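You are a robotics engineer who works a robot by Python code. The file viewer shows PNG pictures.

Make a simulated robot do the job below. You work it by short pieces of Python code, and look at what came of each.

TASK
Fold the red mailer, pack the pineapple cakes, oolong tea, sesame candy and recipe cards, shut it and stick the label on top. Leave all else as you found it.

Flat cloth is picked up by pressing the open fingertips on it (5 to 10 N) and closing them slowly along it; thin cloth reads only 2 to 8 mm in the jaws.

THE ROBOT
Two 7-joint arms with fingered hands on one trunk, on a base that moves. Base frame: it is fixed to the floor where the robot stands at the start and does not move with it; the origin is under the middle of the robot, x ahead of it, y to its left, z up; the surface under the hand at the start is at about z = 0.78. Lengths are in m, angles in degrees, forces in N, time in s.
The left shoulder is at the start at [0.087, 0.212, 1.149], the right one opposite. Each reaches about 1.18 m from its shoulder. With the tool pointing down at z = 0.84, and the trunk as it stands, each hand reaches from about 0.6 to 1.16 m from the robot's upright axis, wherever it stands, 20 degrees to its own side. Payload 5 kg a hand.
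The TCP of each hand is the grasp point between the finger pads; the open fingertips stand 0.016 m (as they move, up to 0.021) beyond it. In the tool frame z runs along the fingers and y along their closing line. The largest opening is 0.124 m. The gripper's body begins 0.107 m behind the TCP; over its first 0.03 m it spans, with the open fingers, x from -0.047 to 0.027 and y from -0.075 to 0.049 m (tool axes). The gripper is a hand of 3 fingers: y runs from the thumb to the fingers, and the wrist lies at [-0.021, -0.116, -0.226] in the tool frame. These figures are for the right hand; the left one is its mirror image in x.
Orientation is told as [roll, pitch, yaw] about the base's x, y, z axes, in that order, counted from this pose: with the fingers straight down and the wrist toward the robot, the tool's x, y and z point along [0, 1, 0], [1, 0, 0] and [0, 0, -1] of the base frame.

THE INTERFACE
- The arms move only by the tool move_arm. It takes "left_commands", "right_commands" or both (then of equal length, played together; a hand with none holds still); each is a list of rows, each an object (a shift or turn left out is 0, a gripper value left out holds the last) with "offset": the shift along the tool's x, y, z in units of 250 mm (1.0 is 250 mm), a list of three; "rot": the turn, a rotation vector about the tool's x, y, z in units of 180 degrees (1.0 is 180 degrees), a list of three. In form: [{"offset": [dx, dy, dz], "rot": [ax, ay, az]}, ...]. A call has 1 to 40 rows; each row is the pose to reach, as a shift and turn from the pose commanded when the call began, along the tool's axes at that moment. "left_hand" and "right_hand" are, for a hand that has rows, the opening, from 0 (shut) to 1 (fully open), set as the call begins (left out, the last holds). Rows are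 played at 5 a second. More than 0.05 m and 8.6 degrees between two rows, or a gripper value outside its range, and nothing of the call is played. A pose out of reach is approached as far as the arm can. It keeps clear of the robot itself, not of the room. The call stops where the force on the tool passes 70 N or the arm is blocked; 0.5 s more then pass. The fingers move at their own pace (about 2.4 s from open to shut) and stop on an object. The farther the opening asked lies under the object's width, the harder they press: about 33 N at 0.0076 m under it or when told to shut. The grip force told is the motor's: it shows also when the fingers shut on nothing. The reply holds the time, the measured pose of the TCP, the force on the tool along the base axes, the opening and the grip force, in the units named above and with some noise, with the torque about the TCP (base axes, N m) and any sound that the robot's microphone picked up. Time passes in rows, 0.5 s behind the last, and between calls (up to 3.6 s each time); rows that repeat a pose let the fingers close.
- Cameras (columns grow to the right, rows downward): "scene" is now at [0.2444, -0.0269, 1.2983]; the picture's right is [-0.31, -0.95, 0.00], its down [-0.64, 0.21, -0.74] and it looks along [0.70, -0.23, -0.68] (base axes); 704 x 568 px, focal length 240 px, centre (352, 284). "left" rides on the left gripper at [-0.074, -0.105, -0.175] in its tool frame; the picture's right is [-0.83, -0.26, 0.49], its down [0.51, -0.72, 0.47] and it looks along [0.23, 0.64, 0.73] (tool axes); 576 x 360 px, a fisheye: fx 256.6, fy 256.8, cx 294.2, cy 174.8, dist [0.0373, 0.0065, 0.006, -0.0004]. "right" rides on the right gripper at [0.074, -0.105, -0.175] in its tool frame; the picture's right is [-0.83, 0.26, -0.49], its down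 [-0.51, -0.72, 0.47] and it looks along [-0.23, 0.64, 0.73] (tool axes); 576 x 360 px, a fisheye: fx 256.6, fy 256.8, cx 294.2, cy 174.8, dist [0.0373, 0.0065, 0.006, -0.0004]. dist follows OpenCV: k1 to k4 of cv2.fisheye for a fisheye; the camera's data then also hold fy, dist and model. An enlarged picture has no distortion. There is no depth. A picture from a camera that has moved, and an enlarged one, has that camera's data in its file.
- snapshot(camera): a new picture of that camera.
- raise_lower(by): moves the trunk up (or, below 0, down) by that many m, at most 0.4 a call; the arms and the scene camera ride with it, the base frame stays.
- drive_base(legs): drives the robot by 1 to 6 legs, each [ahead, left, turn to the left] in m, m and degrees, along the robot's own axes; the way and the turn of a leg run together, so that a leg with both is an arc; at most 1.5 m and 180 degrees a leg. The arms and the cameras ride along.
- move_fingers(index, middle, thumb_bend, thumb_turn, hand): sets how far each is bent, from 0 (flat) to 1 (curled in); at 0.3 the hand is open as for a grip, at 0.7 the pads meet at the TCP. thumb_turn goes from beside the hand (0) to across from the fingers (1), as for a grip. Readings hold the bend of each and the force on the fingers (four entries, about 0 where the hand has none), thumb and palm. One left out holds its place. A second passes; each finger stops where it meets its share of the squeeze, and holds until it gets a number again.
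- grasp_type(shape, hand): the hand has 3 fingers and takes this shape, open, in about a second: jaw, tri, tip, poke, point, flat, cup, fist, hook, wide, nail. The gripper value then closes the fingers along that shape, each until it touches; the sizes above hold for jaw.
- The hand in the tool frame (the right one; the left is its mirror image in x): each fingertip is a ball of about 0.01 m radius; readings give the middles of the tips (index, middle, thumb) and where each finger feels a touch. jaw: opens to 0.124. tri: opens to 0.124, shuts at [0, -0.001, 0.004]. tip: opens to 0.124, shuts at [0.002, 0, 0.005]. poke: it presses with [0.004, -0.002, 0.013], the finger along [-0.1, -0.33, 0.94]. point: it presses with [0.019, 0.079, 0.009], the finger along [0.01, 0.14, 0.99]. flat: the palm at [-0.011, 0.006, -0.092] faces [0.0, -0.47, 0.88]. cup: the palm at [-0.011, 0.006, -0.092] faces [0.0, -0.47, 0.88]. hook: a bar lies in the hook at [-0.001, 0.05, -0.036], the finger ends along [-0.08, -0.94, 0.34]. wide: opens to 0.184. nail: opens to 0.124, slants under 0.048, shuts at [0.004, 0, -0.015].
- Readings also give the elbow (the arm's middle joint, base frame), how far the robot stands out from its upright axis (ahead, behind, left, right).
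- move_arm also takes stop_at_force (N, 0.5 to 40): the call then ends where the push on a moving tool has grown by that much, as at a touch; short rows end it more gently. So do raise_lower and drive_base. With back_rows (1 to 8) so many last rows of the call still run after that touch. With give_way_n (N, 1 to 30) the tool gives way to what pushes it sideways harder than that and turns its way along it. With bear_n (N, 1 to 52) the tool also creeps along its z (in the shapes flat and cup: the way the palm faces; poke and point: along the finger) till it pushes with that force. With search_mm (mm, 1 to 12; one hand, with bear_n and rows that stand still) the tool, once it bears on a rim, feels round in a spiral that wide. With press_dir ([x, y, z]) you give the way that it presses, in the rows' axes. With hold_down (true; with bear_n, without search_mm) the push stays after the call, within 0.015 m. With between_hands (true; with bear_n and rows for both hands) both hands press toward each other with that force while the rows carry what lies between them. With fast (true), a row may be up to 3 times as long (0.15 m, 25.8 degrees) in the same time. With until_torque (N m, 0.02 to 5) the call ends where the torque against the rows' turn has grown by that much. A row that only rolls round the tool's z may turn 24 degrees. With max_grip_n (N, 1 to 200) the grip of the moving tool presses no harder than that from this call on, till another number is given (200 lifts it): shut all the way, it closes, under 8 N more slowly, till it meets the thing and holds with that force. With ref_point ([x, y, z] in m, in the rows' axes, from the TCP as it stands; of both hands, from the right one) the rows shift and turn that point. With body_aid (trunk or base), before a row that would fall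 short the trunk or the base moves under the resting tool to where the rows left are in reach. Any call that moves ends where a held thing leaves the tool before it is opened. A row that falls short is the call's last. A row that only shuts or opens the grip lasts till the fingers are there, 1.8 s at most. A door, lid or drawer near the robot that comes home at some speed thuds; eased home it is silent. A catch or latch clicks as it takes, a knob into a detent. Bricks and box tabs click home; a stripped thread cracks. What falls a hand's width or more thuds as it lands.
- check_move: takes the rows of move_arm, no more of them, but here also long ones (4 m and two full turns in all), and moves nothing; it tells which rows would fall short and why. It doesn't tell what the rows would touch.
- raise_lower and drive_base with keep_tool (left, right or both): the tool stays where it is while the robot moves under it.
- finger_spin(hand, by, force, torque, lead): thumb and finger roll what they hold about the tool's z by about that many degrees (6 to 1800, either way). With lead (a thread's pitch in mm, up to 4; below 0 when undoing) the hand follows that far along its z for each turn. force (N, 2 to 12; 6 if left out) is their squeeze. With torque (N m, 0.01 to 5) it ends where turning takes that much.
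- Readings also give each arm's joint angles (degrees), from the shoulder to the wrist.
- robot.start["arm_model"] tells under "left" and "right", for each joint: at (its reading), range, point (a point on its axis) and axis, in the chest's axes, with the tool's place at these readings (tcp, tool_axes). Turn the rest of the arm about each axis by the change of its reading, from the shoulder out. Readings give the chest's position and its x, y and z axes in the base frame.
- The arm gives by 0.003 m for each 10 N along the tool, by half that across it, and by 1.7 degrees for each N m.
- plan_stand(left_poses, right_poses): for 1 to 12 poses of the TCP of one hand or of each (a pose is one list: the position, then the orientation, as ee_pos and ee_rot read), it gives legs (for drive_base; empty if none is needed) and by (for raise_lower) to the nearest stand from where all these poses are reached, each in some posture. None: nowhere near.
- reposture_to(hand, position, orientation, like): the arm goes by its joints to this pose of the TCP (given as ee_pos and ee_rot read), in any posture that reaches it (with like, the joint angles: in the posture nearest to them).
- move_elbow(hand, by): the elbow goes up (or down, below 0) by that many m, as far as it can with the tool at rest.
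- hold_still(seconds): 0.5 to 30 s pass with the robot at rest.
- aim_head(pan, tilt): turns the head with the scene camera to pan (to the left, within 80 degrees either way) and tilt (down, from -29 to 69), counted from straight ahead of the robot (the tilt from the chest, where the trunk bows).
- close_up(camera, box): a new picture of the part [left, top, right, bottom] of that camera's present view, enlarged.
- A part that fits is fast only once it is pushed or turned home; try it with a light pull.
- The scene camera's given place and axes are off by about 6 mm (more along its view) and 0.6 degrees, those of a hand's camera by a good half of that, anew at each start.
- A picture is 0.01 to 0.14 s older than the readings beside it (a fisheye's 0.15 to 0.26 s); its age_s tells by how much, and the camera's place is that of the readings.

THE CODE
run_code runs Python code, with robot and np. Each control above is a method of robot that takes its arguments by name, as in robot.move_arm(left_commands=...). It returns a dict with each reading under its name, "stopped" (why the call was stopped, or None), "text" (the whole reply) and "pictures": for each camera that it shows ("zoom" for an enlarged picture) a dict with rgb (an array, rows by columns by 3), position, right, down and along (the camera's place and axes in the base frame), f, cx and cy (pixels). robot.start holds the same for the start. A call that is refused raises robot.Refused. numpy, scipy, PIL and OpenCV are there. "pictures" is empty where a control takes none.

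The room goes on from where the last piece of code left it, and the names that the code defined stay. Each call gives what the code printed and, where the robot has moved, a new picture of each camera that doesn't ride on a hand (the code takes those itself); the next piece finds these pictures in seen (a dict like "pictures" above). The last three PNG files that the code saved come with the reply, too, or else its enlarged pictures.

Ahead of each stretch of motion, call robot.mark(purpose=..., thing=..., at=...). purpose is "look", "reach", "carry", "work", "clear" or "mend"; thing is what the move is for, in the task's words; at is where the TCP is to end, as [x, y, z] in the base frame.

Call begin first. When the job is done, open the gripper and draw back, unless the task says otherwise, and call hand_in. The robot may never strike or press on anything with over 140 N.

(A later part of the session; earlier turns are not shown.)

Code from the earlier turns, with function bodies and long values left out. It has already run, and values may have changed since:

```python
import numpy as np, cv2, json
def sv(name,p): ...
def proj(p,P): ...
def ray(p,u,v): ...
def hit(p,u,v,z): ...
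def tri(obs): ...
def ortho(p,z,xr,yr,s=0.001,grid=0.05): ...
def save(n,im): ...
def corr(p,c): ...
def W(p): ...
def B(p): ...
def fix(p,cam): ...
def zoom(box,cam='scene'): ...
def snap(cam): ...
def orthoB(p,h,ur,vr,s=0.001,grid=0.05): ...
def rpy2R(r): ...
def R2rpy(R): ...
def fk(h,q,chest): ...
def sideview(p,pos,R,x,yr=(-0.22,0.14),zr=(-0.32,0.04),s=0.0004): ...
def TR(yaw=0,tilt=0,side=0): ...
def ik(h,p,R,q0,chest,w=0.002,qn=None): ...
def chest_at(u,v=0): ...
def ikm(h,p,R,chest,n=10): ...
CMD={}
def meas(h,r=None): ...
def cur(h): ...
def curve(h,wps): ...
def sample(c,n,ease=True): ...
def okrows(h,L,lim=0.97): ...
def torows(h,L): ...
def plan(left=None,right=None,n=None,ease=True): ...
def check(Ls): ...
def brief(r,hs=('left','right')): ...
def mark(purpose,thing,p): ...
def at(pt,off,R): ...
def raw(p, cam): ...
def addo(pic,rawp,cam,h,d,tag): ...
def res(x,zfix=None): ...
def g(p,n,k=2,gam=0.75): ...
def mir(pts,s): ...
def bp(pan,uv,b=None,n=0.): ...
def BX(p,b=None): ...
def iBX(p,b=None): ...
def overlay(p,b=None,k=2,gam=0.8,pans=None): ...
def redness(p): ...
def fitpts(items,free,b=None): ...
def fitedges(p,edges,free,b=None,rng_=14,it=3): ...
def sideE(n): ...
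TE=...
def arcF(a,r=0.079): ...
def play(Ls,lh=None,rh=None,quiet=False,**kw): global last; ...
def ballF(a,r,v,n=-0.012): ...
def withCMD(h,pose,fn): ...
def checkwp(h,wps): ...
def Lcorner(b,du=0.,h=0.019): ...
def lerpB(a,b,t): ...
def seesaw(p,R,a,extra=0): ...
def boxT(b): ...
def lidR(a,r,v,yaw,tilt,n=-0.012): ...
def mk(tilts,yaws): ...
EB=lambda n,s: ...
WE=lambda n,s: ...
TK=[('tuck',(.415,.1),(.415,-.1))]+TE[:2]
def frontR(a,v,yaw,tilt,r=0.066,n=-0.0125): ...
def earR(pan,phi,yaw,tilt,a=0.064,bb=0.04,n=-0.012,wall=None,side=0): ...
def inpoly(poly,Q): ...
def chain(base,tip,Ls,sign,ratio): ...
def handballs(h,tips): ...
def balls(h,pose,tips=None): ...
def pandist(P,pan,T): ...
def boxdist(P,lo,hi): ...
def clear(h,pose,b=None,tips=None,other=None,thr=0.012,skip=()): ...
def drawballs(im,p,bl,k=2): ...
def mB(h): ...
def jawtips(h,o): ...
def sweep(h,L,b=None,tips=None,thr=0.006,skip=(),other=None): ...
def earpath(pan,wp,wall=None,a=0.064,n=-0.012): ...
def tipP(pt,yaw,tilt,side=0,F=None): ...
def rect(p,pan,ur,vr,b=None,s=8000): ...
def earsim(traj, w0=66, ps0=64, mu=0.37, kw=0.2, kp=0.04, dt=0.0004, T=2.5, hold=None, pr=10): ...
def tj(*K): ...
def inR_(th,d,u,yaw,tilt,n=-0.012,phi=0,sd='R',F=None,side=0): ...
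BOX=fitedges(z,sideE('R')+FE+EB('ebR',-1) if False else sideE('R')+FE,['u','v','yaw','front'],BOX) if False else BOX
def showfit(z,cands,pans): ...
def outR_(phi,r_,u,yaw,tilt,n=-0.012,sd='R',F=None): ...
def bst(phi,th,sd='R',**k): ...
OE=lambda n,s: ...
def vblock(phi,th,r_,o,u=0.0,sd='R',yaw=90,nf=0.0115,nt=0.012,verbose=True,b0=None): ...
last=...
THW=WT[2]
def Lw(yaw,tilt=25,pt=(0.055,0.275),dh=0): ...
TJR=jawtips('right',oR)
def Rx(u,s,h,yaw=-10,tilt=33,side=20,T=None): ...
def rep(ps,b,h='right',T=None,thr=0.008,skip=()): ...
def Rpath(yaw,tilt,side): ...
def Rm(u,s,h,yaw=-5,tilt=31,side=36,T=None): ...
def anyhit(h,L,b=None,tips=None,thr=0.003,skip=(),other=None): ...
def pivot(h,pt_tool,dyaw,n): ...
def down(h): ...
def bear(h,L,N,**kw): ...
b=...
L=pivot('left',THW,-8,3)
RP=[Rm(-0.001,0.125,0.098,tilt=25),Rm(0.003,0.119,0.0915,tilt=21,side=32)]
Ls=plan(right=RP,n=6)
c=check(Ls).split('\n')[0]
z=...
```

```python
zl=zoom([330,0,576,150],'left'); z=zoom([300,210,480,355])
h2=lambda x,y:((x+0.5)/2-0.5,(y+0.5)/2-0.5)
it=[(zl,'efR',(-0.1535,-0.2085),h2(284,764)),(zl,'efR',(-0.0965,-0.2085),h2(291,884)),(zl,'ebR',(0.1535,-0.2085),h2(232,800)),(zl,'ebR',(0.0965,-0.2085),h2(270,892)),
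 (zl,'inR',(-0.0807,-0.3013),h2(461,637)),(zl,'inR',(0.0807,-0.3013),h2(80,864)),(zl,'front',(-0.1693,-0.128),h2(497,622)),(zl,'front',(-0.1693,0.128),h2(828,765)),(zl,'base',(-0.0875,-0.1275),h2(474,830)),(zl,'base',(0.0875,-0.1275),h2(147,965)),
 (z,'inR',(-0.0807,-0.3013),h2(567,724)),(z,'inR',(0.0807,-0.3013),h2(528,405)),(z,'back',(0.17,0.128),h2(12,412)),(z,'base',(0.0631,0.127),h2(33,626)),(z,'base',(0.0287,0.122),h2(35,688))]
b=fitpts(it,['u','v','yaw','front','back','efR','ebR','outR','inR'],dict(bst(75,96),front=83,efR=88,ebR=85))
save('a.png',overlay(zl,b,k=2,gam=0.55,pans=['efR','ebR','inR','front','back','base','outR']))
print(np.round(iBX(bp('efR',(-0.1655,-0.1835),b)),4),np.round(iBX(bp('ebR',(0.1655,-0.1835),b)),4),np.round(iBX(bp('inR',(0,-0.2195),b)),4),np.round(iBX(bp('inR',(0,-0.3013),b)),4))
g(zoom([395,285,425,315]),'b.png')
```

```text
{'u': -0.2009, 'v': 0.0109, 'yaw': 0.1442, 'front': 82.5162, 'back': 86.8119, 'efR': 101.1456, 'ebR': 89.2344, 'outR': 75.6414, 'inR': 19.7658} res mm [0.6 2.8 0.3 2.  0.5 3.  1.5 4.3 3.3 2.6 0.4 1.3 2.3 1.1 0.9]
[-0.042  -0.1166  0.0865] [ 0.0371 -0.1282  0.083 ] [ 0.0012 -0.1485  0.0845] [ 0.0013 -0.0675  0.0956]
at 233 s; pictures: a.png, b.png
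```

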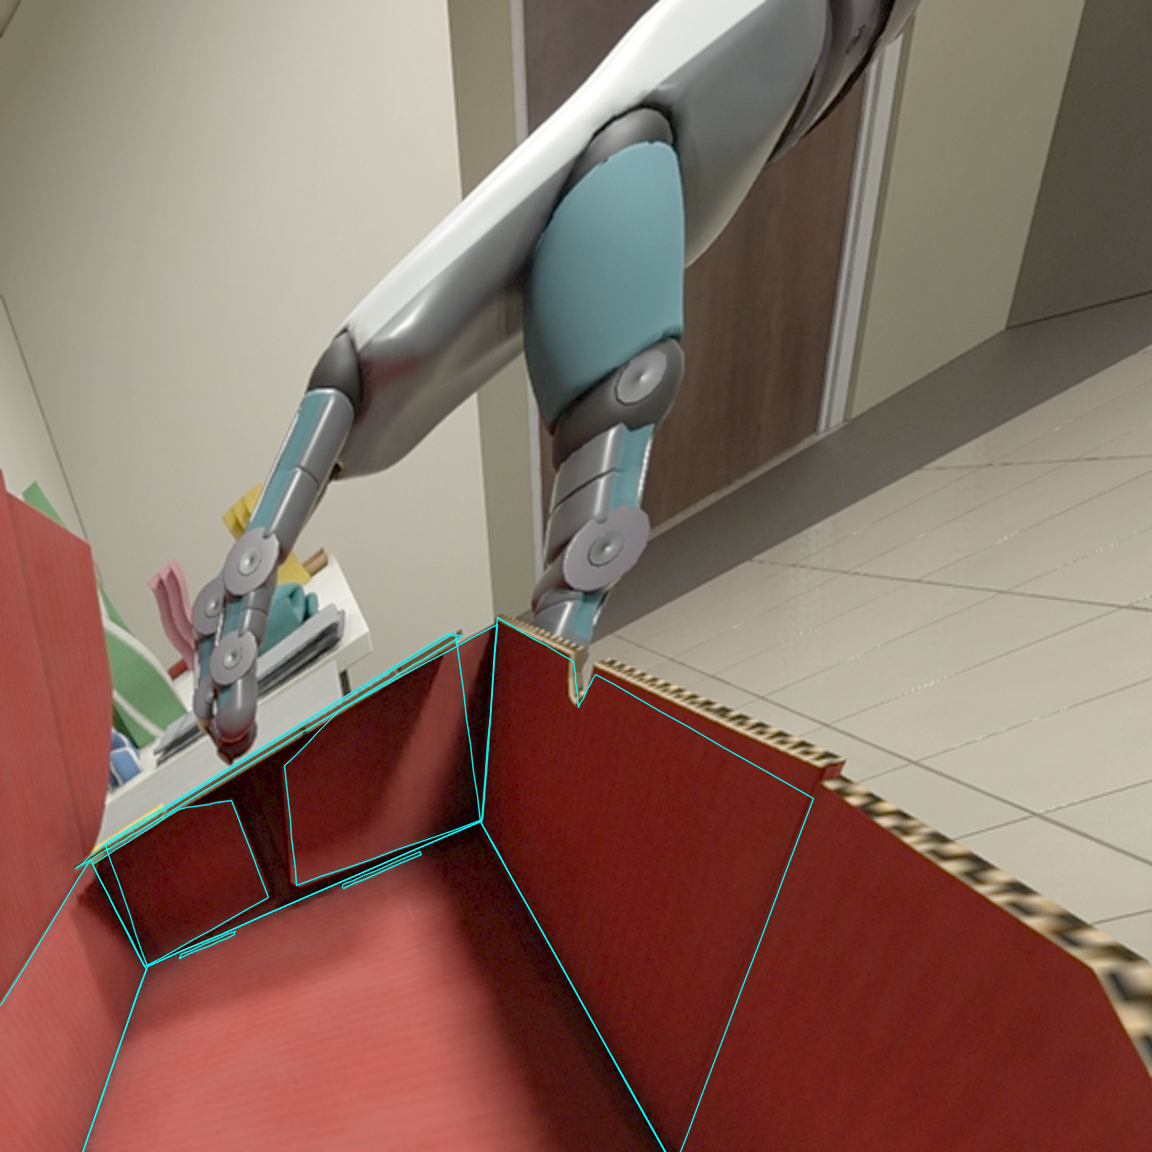

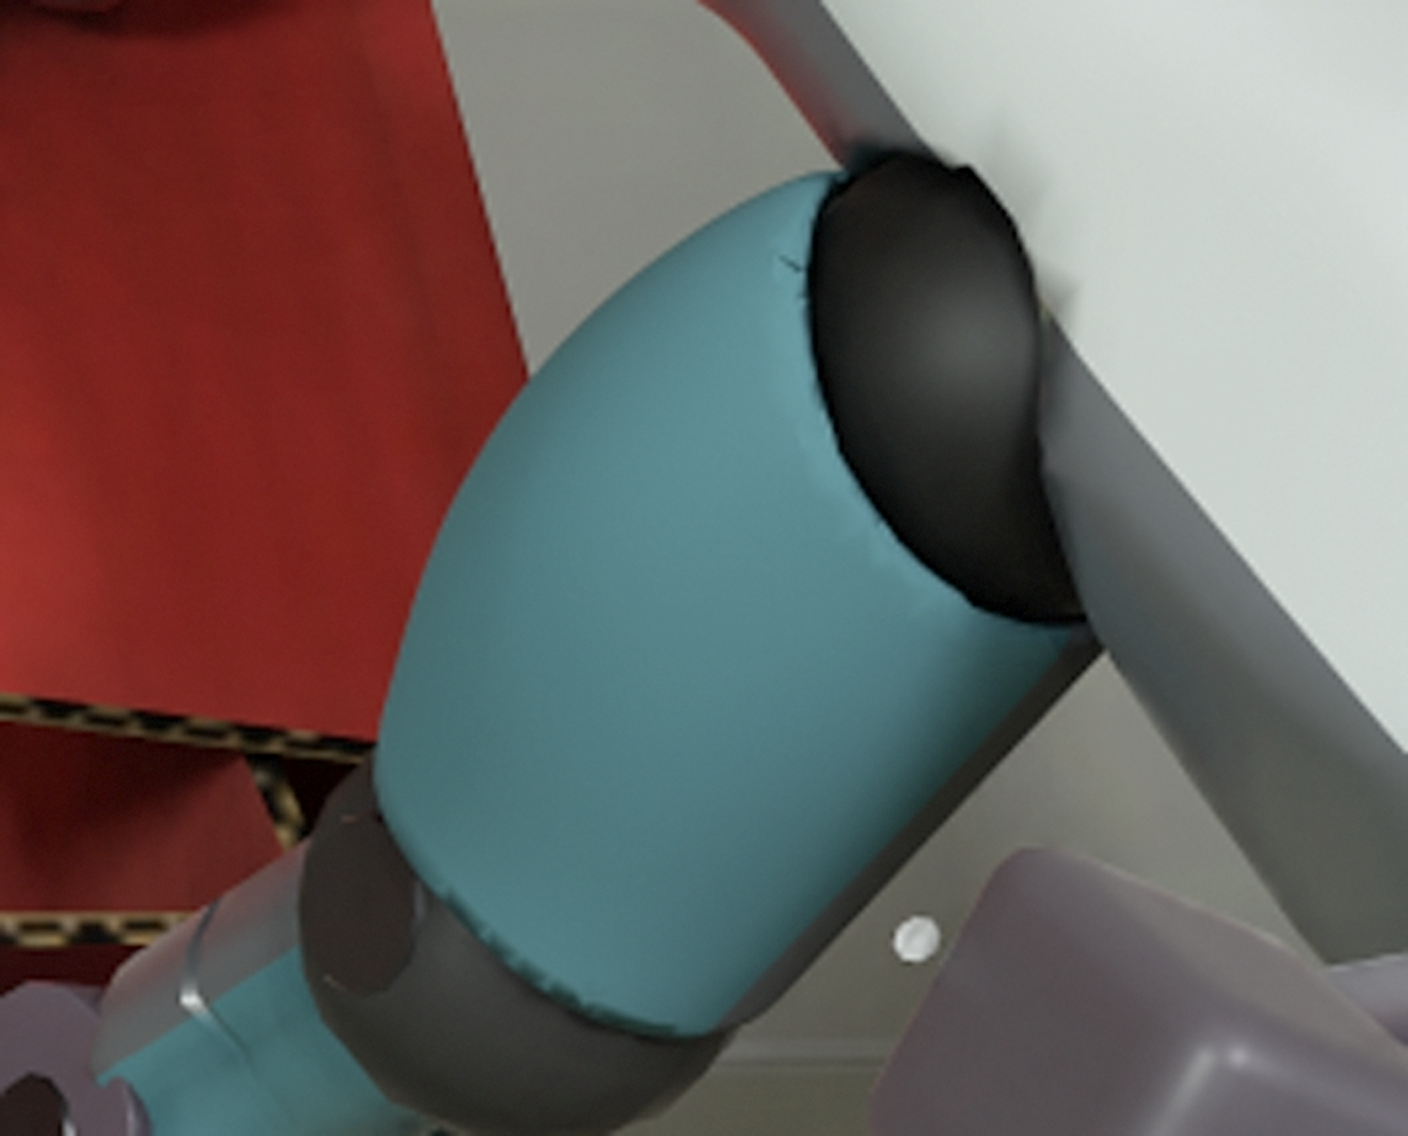

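```python
print(last['left_finger forces'])
BOX.update(u=-0.2012,v=0.0109,yaw=0.15,back=86.,front=82.5)
p0=iBX(B(CMD['right'][0]+CMD['right'][1]@TJR[1])); print(p0)
RP=[Rm(0.0145,0.119,0.0925,tilt=22,side=35),Rm(0.0145,0.110,0.092,tilt=22,side=37),Rm(0.0145,0.099,0.0915,tilt=22,side=39)]
for ps in RP: rep(ps,bst(85,95,front=90),skip=('ebR','efR'))
Ls=plan(right=RP,n=8,ease=False); c=check(Ls).split('\n')[0]; print(c)
def look():
    global z,zl
    z=zoom([300,210,480,355]); zl=zoom([330,0,576,150],'left')
if 'every row' in c:
    mark('work','red mailer: square the right wall over the ears',RP[-1][0]); r=play(Ls); print(last['left_finger forces'])
    look(); save('a.png',overlay(z,bst(88,92,front=90,back=87),k=2,pans=['outR','inR','front','back'])); save('b.png',overlay(zl,bst(88,92,front=90,back=87,efR=88,ebR=105),k=2,gam=0.55,pans=['efR','ebR']))
```

```text
[0.0, 0.1, 0.0, 0.0, 27.9, 1.5]
[ 0.00210359 -0.11909472  0.0915    ]
[[0.01, -0.1, 0.106], [0.014, -0.119, 0.092], [-0.093, -0.099, 0.061]] thumbtip-front -7, thumb-front 1, middletip-spR 6, middletip-inR -6, indextip-inR 8
[[0.009, -0.091, 0.106], [0.015, -0.11, 0.092], [-0.094, -0.09, 0.06]] thumbtip-front -7, thumb-front 2, middletip-inR -6, indextip-inR 8
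[[0.009, -0.081, 0.106], [0.015, -0.099, 0.091], [-0.094, -0.08, 0.06]] thumbtip-front -6, thumb-front 2, middletip-inR -7, indextip-inR 8
every row is in reach
t 234.8 stopped: None
right tcp [-0.2452 -0.0785  0.0877] err [-0.0009 -0.0023  0.0027] F [-3.1 -2.9  3.9] gap 0.0888 grip 6.1 ff [0.1, 5.3, 0.0, 0.1, 5.2, 0.0] q [-30, 138, 29, 130, 158, 51, -10]
    tips [[-0.2029, -0.0724, 0.1066], [-0.1864, -0.0927, 0.0973], [-0.2885, -0.0725, 0.0641]] elbow [-0.5  -0.52  0.51]
  > left_still pressing with: 28
  > left_touch: [-, -, [-0.0003, -0.105, -0.0128]]
  > right_touch: [-, [-0.0194, 0.0591, 0.016], [-0.0029, -0.0428, 0.0074]]
  > right joints allow a turn about the tool's z of: [0.0, -320.0]
[0.0, 0.0, 0.0, 0.0, 27.0, 1.3]
at 235 s; pictures: scene, a.png, b.png
```

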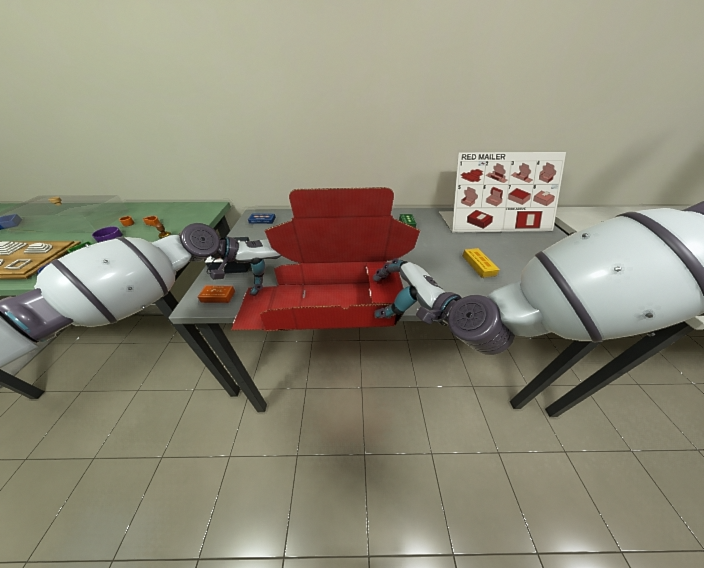

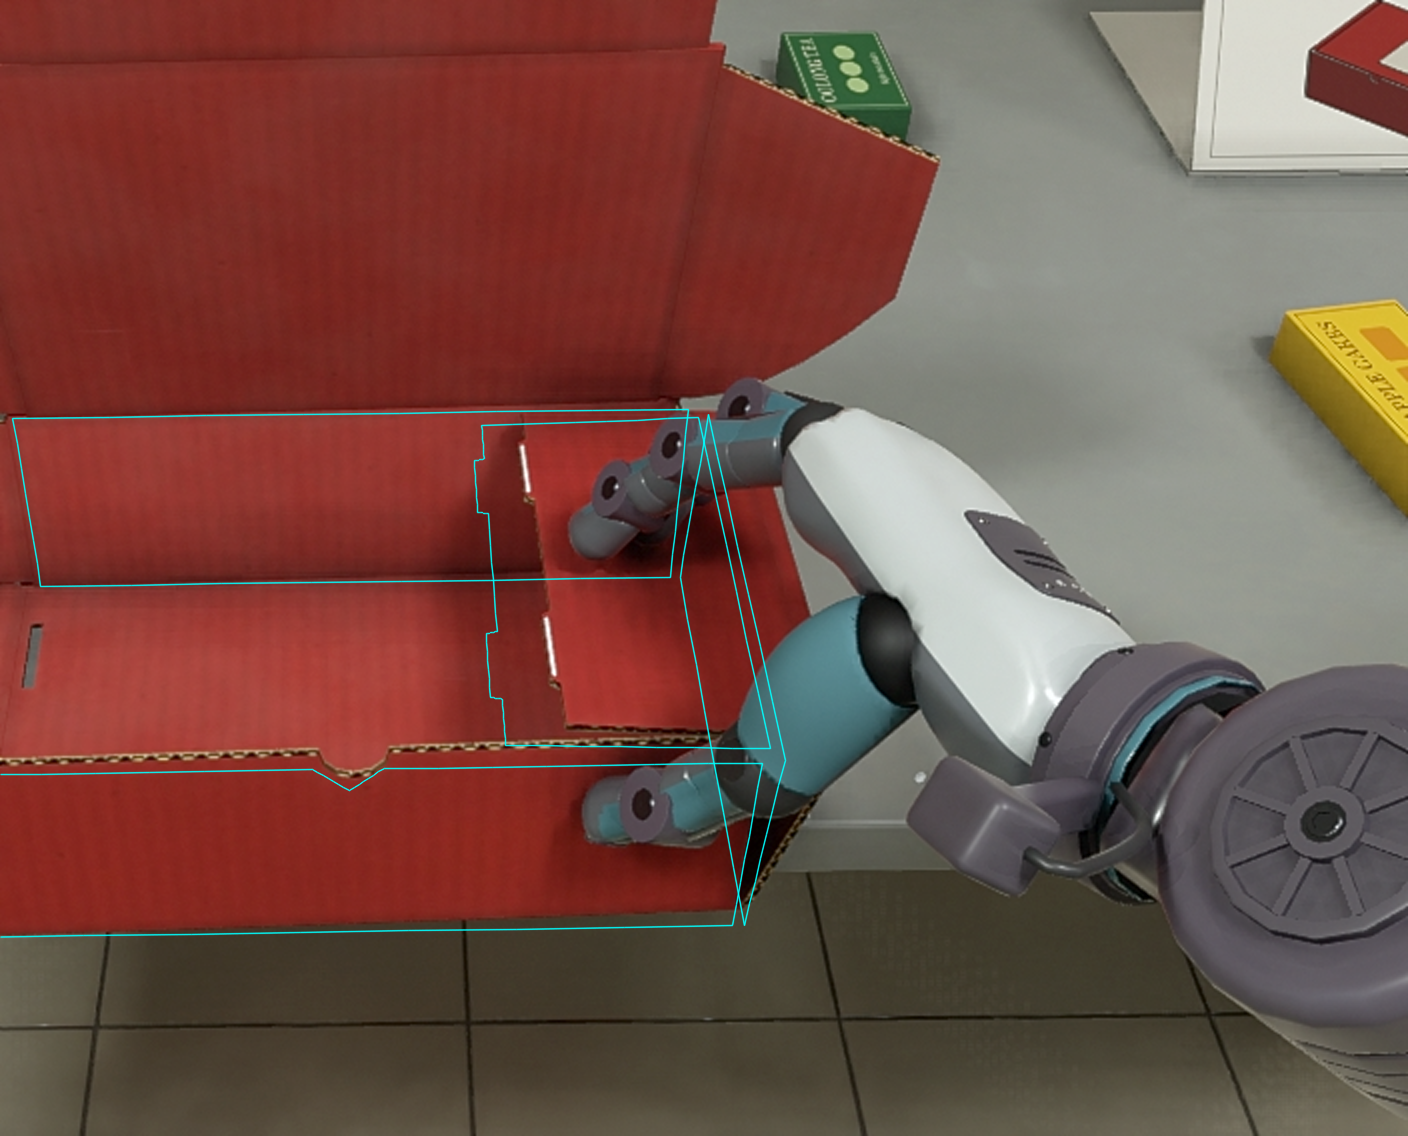

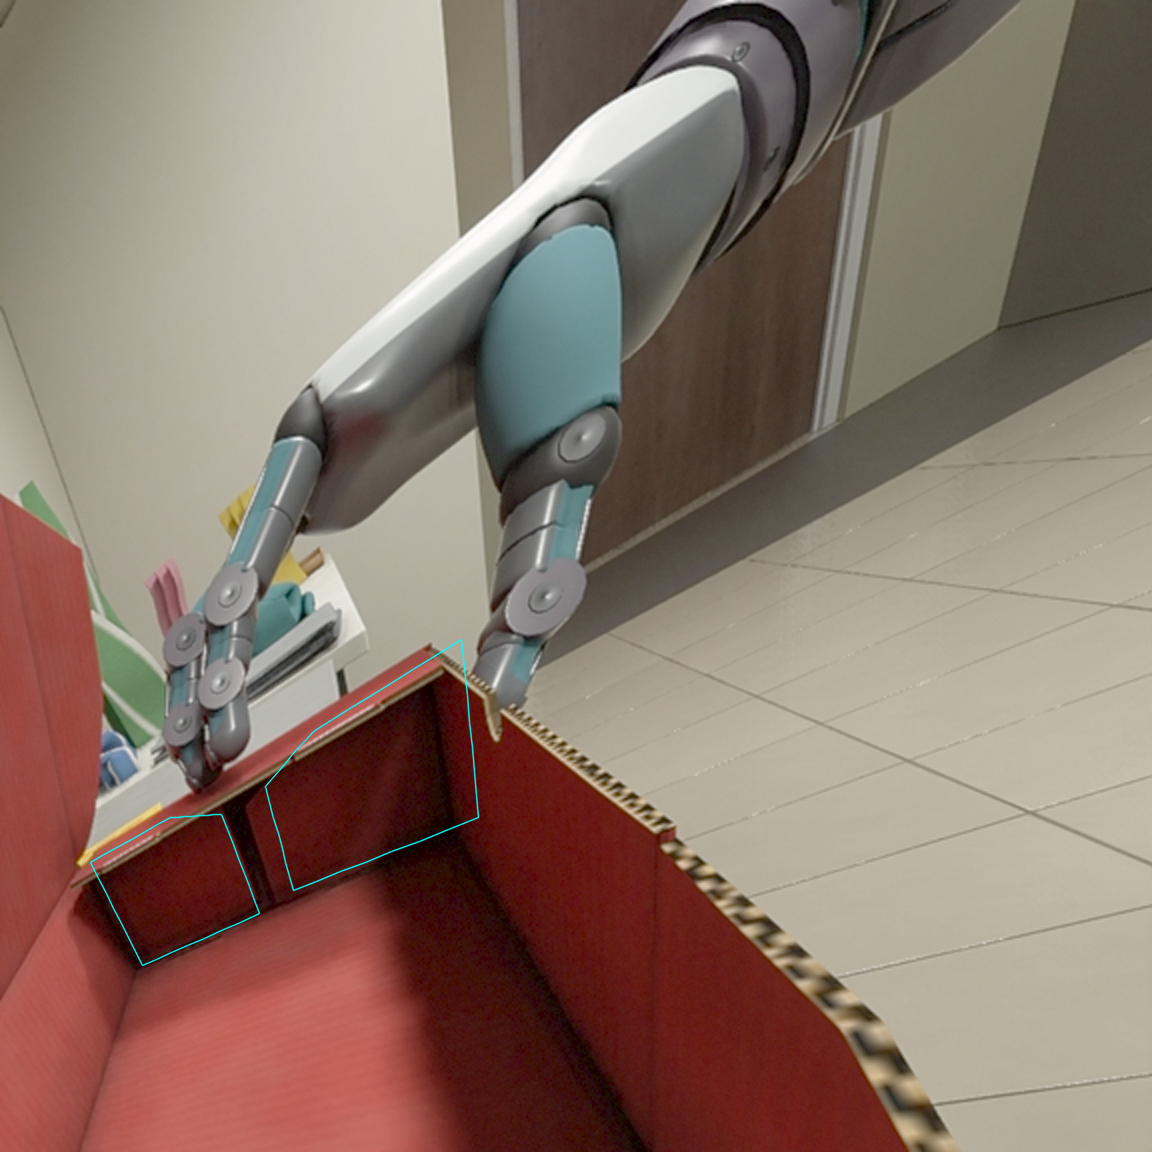

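```python
g(zl,'b.png',) if False else None
save('b.png',overlay(zl,BOX,k=2,gam=0.45,pans=['none']))
it=[(zl,'efR',(-0.1535,-0.2085),h2(243,810)),(zl,'efR',(-0.0965,-0.2085),h2(273,900)),(zl,'ebR',(0.1535,-0.2085),h2(224,814)),(zl,'ebR',(0.0965,-0.2085),h2(261,908)),
 (zl,'inR',(-0.0807,-0.3013),h2(445,668)),(zl,'inR',(0.0807,-0.3013),h2(73,884)),(zl,'front',(-0.1693,-0.128),h2(428,648)),(zl,'base',(-0.0875,-0.1275),h2(456,835)),(zl,'base',(0.0875,-0.1275),h2(137,970)),
 (z,'inR',(-0.0807,-0.3013),h2(567,727)),(z,'inR',(0.0807,-0.3013),h2(522,417)),(z,'back',(0.17,0.128),h2(10,416)),(z,'back',(0.17,-0.128),h2(680,399)),(z,'base',(0.0631,0.127),h2(31,626)),(z,'base',(0.0287,0.122),h2(33,687)),(z,'base',(-0.0875,-0.132),h2(740,908)),(z,'front',(-0.1693,0.011),h2(318,749))]
b=fitpts(it,['u','v','yaw','front','back','efR','ebR','outR','inR'],dict(bst(75,100),front=90,efR=88,ebR=88))
save('a.png',overlay(z,b,k=2,gam=0.8,pans=['efR','ebR','inR','front','back','base','outR']))
print(np.round(iBX(bp('efR',(-0.1655,-0.1835),b)),4),np.round(iBX(bp('ebR',(0.1655,-0.1835),b)),4),np.round(iBX(bp('inR',(0,-0.2195),b)),4),np.round(iBX(bp('inR',(0,-0.3013),b)),4))
print(last['right_fingertips'],last['right_bend'])
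```

```text
{'u': -0.1968, 'v': 0.0115, 'yaw': 1.1657, 'front': 92.99, 'back': 89.7129, 'efR': 90.02, 'ebR': 94.9073, 'outR': 75.1851, 'inR': 22.8111} res mm [2.  3.8 0.4 3.9 0.8 2.1 1.6 3.  2.7 0.6 1.3 2.2 2.1 0.9 0.9 1.2 0.7]
[-0.0208 -0.1274  0.077 ] [ 0.0387 -0.1215  0.0803] [ 0.0071 -0.1485  0.0841] [ 0.0056 -0.0668  0.087 ]
[[0.0084, 0.0457, 0.0051], [-0.0161, 0.0589, 0.0053], [-0.0014, -0.0494, 0.0052]] [0.47, 0.39, 0.41, 1.0]
at 235 s; pictures: b.png, a.png
```

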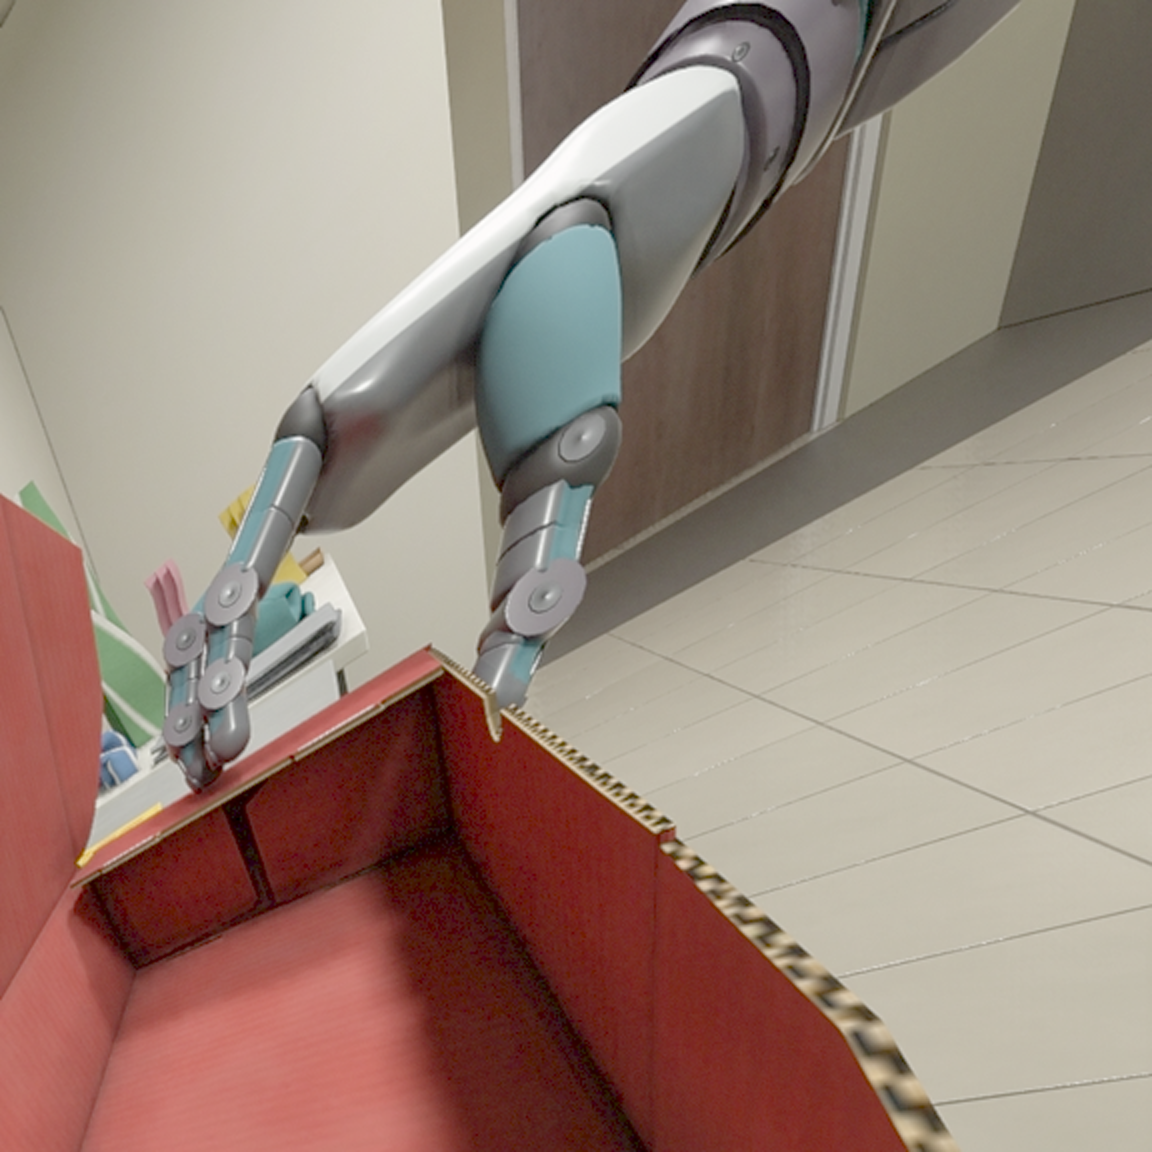

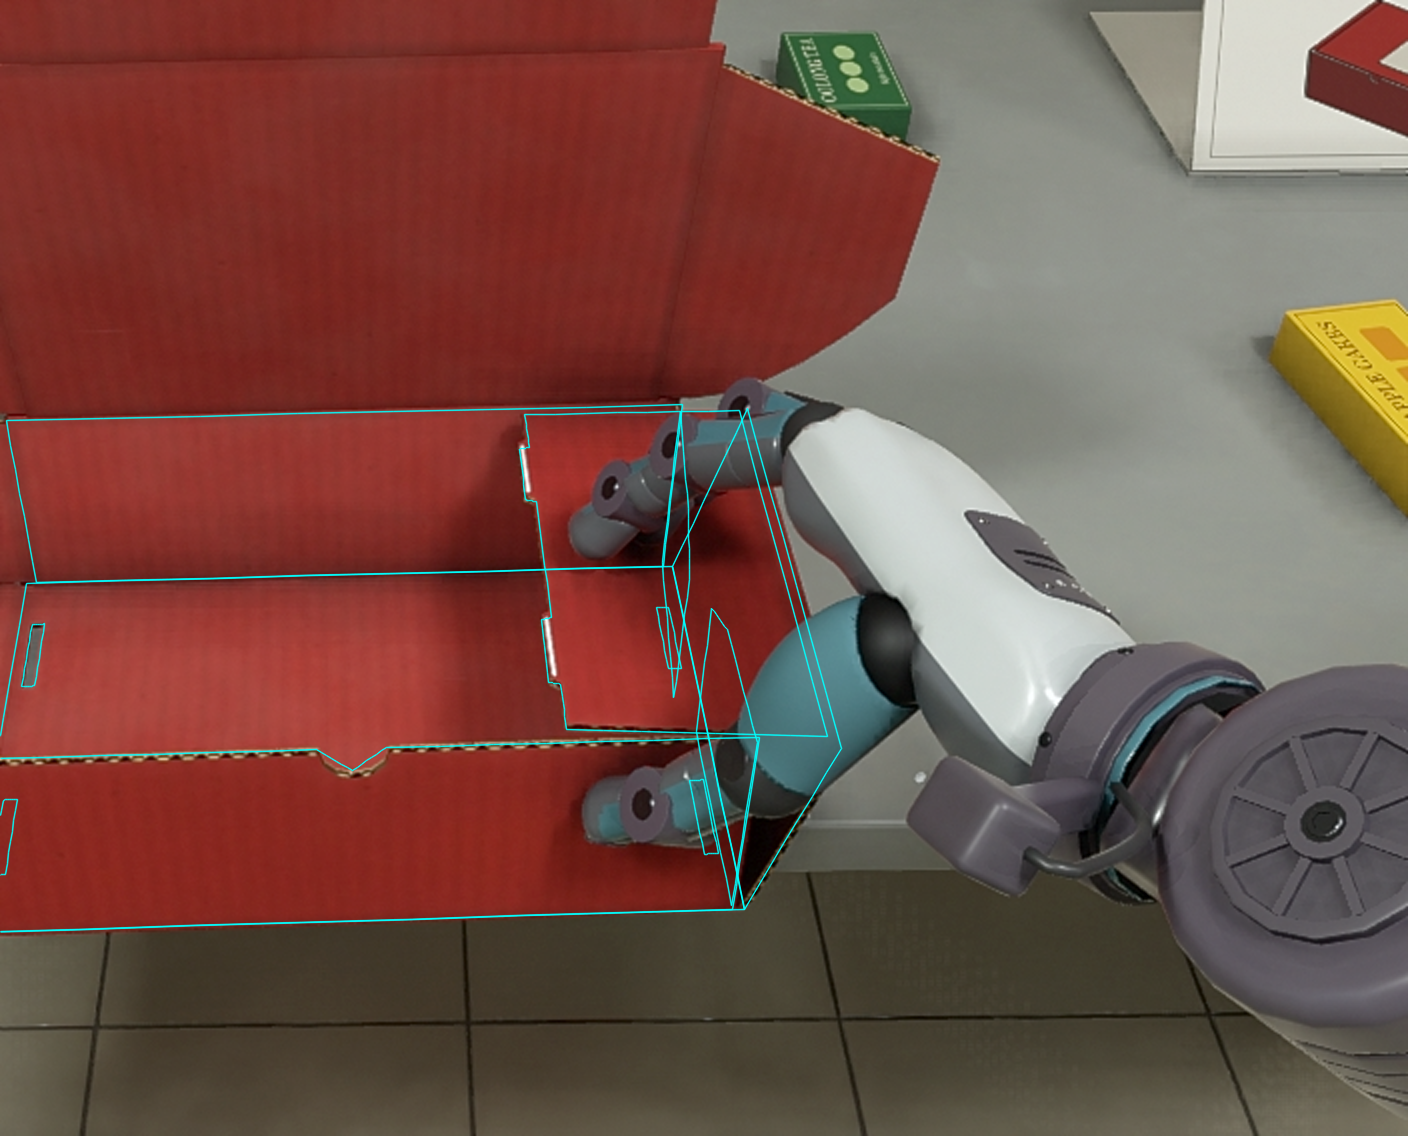

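```python
BOX.update({k:float(b[k]) for k in ('u','v','yaw','outR','spR','inR')}); BOX.update(front=89.,back=89.,efR=89.,ebR=93.); YB=BOX['yaw']
print(iBX(B(CMD['right'][0]+CMD['right'][1]@TJR[1])))
T5=jawtips('right',0.5)
P1=[Rm(-0.006,0.101,0.0925,1,20,38),Rm(-0.018,0.103,0.093,25,21,30),Rm(-0.018,0.103,0.093,58,26,16)]
P2=[Rm(-0.006,0.103,0.0935,76,34,7,T=jawtips('right',0.55)),Rm(0.008,0.103,0.094,90,39,0,T=T5)]
L1=plan(right=P1,n=10); print(len(L1['right']),check(L1).split('\n')[0]); print(checkwp('right',P1+P2))
sweep('right',L1['right'],tips=TJR,thr=0.006,skip=('inR',))
for ps,T in zip(P2,(jawtips('right',0.55),T5)): rep(ps,BOX,T=T,thr=0.012)
```

```text
[ 0.00828348 -0.09975645  0.0915    ]
10 every row is in reach
every row is in reach
[[-0.03, -0.1, 0.096], [-0.006, -0.103, 0.094], [-0.039, -0.173, 0.048]] middletip-inR -4, indextip-inR -2
[[-0.016, -0.104, 0.094], [0.008, -0.103, 0.094], [-0.008, -0.169, 0.044]] thumbtip-outR 12, middletip-inR -4, indextip-inR -4
at 235 s; pictures: scene
```

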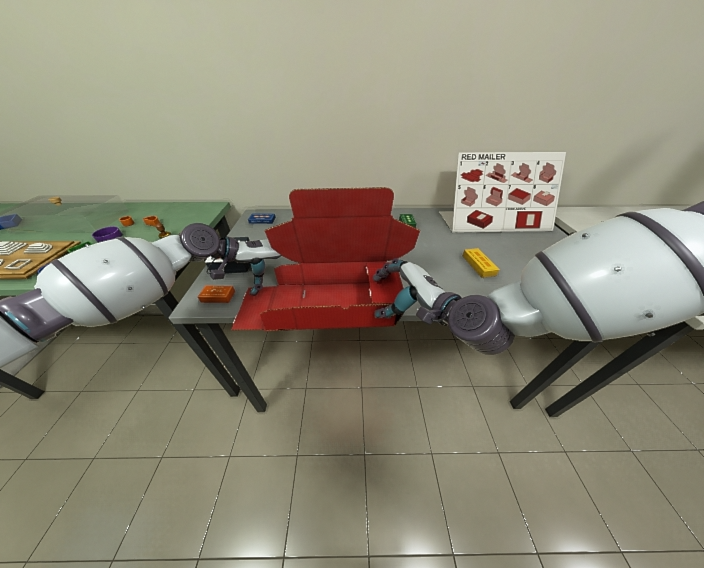

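```python
T45=jawtips('right',0.45)
P2=[Rm(-0.006,0.103,0.0935,76,33,7,T=jawtips('right',0.52)),Rm(0.008,0.103,0.0945,90,39,0,T=T45)]
mark('reach','red mailer: thumb round to the right outer wall',P2[-1][0])
r=play(L1)
if not r['stopped']:
    L2=plan(right=P2,n=5,ease=False); c=check(L2).split('\n')[0]; print(c)
    if 'every row' in c: r=play(L2,rh=0.45)
print(last['left_finger forces'],last['right_fingertips'])
look(); save('a.png',overlay(z,BOX,k=2,pans=['outR','inR','front','back'])); save('b.png',overlay(zl,BOX,k=2,gam=0.5,pans=['efR','ebR']))
```

```text
t 235.8 stopped: stopped in row 3 (right hand): the held thing left the tool; the commanded pose is now the measured one
right tcp [-0.2532 -0.0808  0.0907] err [-0.0008  0.0528  0.0119] F [-1.7  0.3  2.6] gap 0.0945 grip 0.0 ff [0.1, 2.6, 0.0, 0.0, 0.1, 0.1] q [-28, 136, 28, 130, 154, 44, -10]
    tips [[-0.2015, -0.0717, 0.113], [-0.1968, -0.089, 0.0991], [-0.3057, -0.0784, 0.0652]] elbow [-0.52 -0.54  0.51]
  > left_still pressing with: 28
  > left_touch: [-, -, [0.0002, -0.1063, -0.0133]]
  > right_touch: [-, [-0.0211, 0.0555, 0.0162], -]
  > right joints allow a turn about the tool's z of: [10.0, -320.0]
  > stopped in row 3 (right hand): the held thing left the tool; the commanded pose is now the measured one
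[0.0, 0.1, 0.1, 0.0, 26.3, 0.4] [[0.0079, 0.0563, 0.0047], [-0.0148, 0.0554, 0.0055], [-0.0005, -0.0582, 0.0046]]
at 236 s; pictures: scene, a.png, b.png
```

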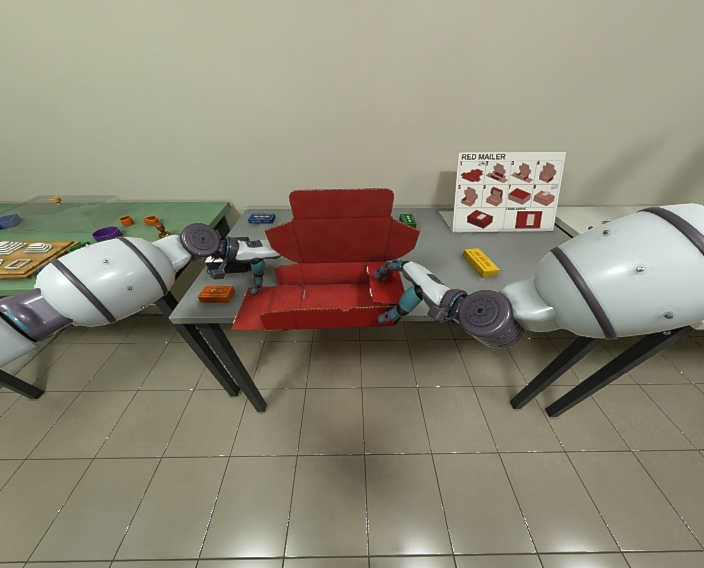

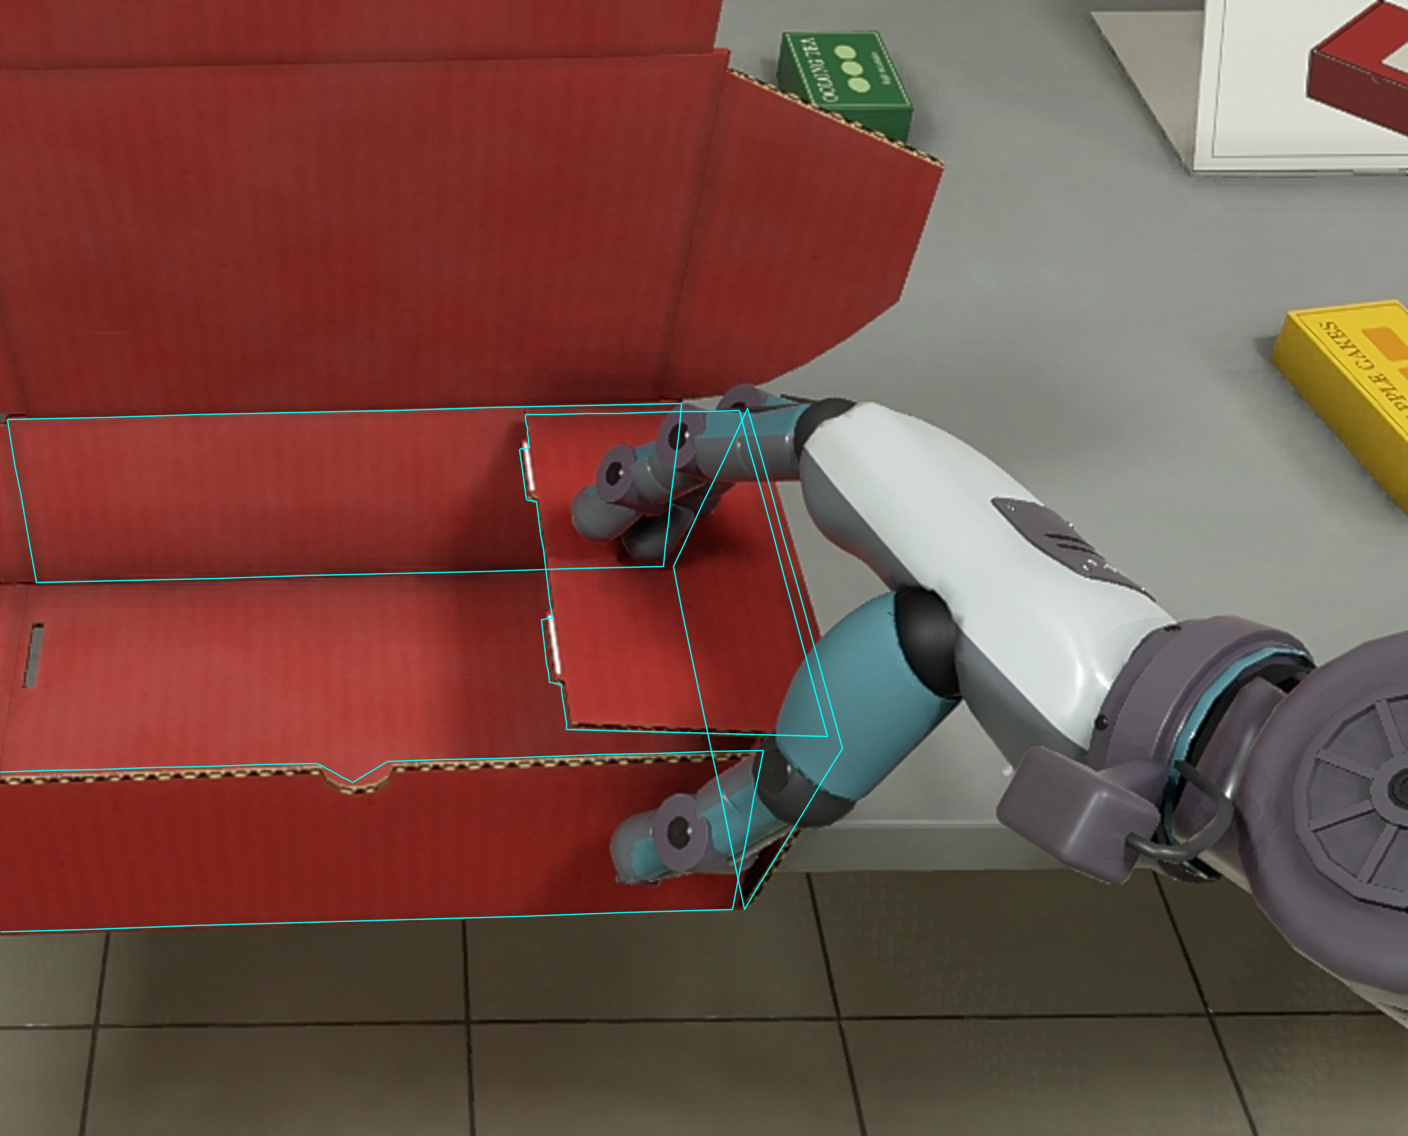

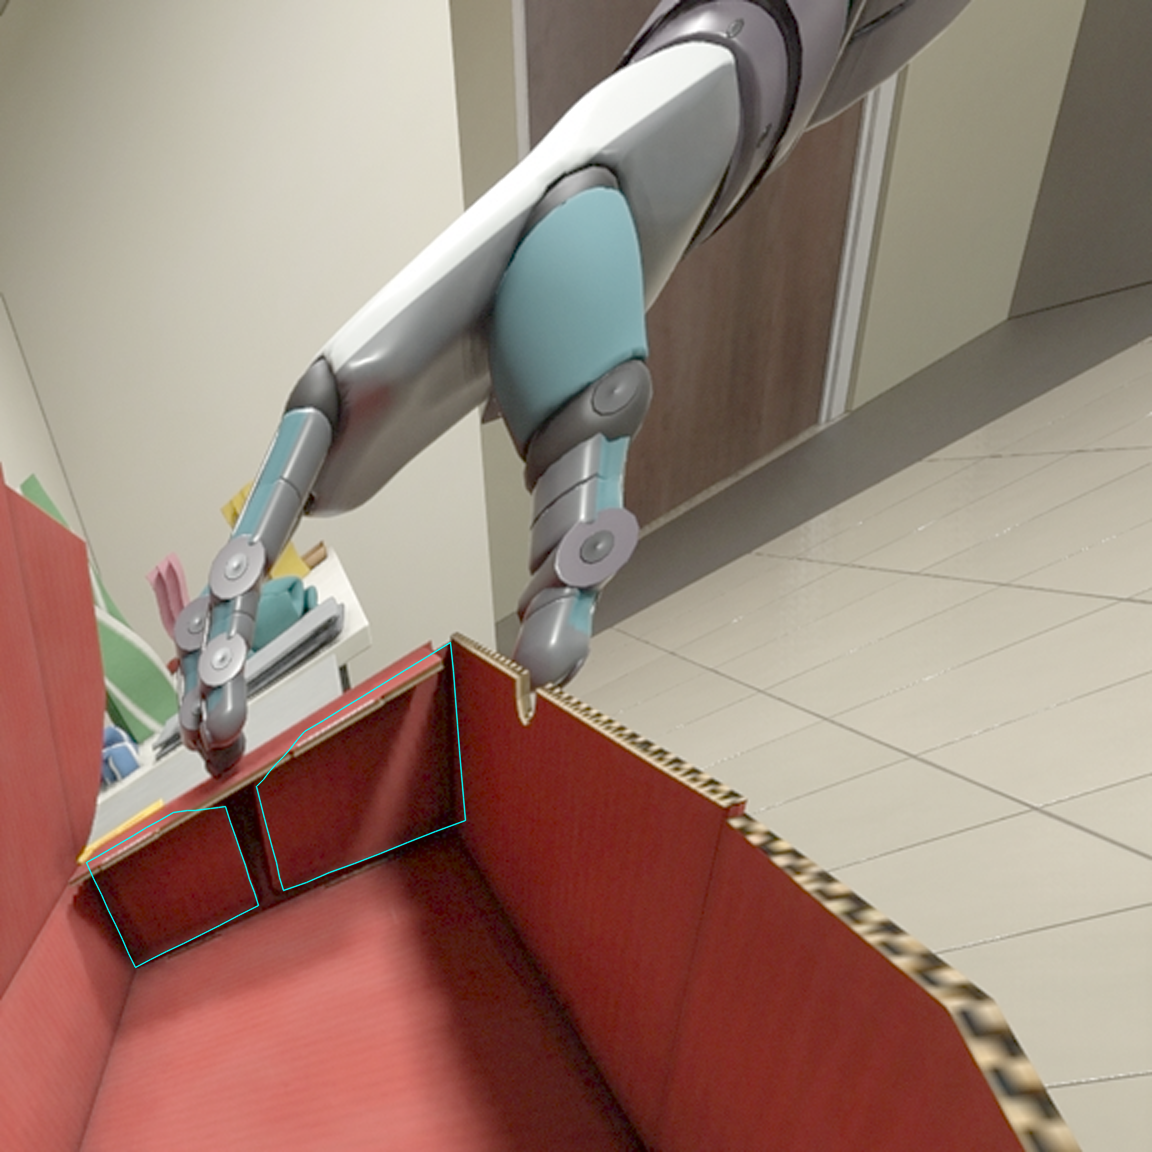

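```python
P1=[Rm(-0.018,0.103,0.0935,25,21,30),Rm(-0.018,0.103,0.0935,58,26,16)]
L1=plan(right=P1,n=8,ease=False); c=check(L1).split('\n')[0]; print(c)
if 'every row' in c and not anyhit('right',L1['right'],tips=TJR,thr=0.001,skip=('inR',)):
    r=play(L1)
    if not r['stopped']:
        L2=plan(right=P2,n=5,ease=False); c=check(L2).split('\n')[0]; print(c)
        if 'every row' in c: r=play(L2,rh=0.45)
print(last['left_finger forces'],last['right_fingertips'])
look(); save('a.png',overlay(z,BOX,k=2,pans=['outR','inR','front','back'])); save('b.png',overlay(zl,BOX,k=2,gam=0.5,pans=['efR','ebR']))
```

```text
every row is in reach
t 238.3 stopped: None
right tcp [-0.254  -0.1325  0.0818] err [-0.0015  0.0011  0.0025] F [-1.5  1.4  8.3] gap 0.0938 grip 0.0 ff [0.1, 7.9, 0.0, 0.1, 0.0, 0.0] q [-67, 117, 84, 108, 142, -29, -54]
    tips [[-0.2356, -0.0837, 0.1049], [-0.2159, -0.0943, 0.0981], [-0.28, -0.1752, 0.0517]] elbow [-0.6  -0.62  0.32]
  > left_still pressing with: 28
  > left_touch: [-, -, [0.0, -0.107, -0.0128]]
  > right_touch: [-, [-0.0209, 0.054, 0.016], -]
  > right joints allow a turn about the tool's z of: [50.0, -160.0]
right hand would fall short: row 5 (row 5: joint 1, 5 at its end (1 is at the shoulder); short by 0.012 m and 6.0 degrees; another posture of the arm reaches the last pose; with body_aid the robot looks for a place from which the rows are in reach)
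[0.1, 0.0, 0.1, 0.1, 26.9, 0.5] [[0.0079, 0.0563, 0.0047], [-0.0154, 0.054, 0.0047], [-0.0005, -0.0582, 0.0046]]
at 238 s; pictures: scene, a.png, b.png
```

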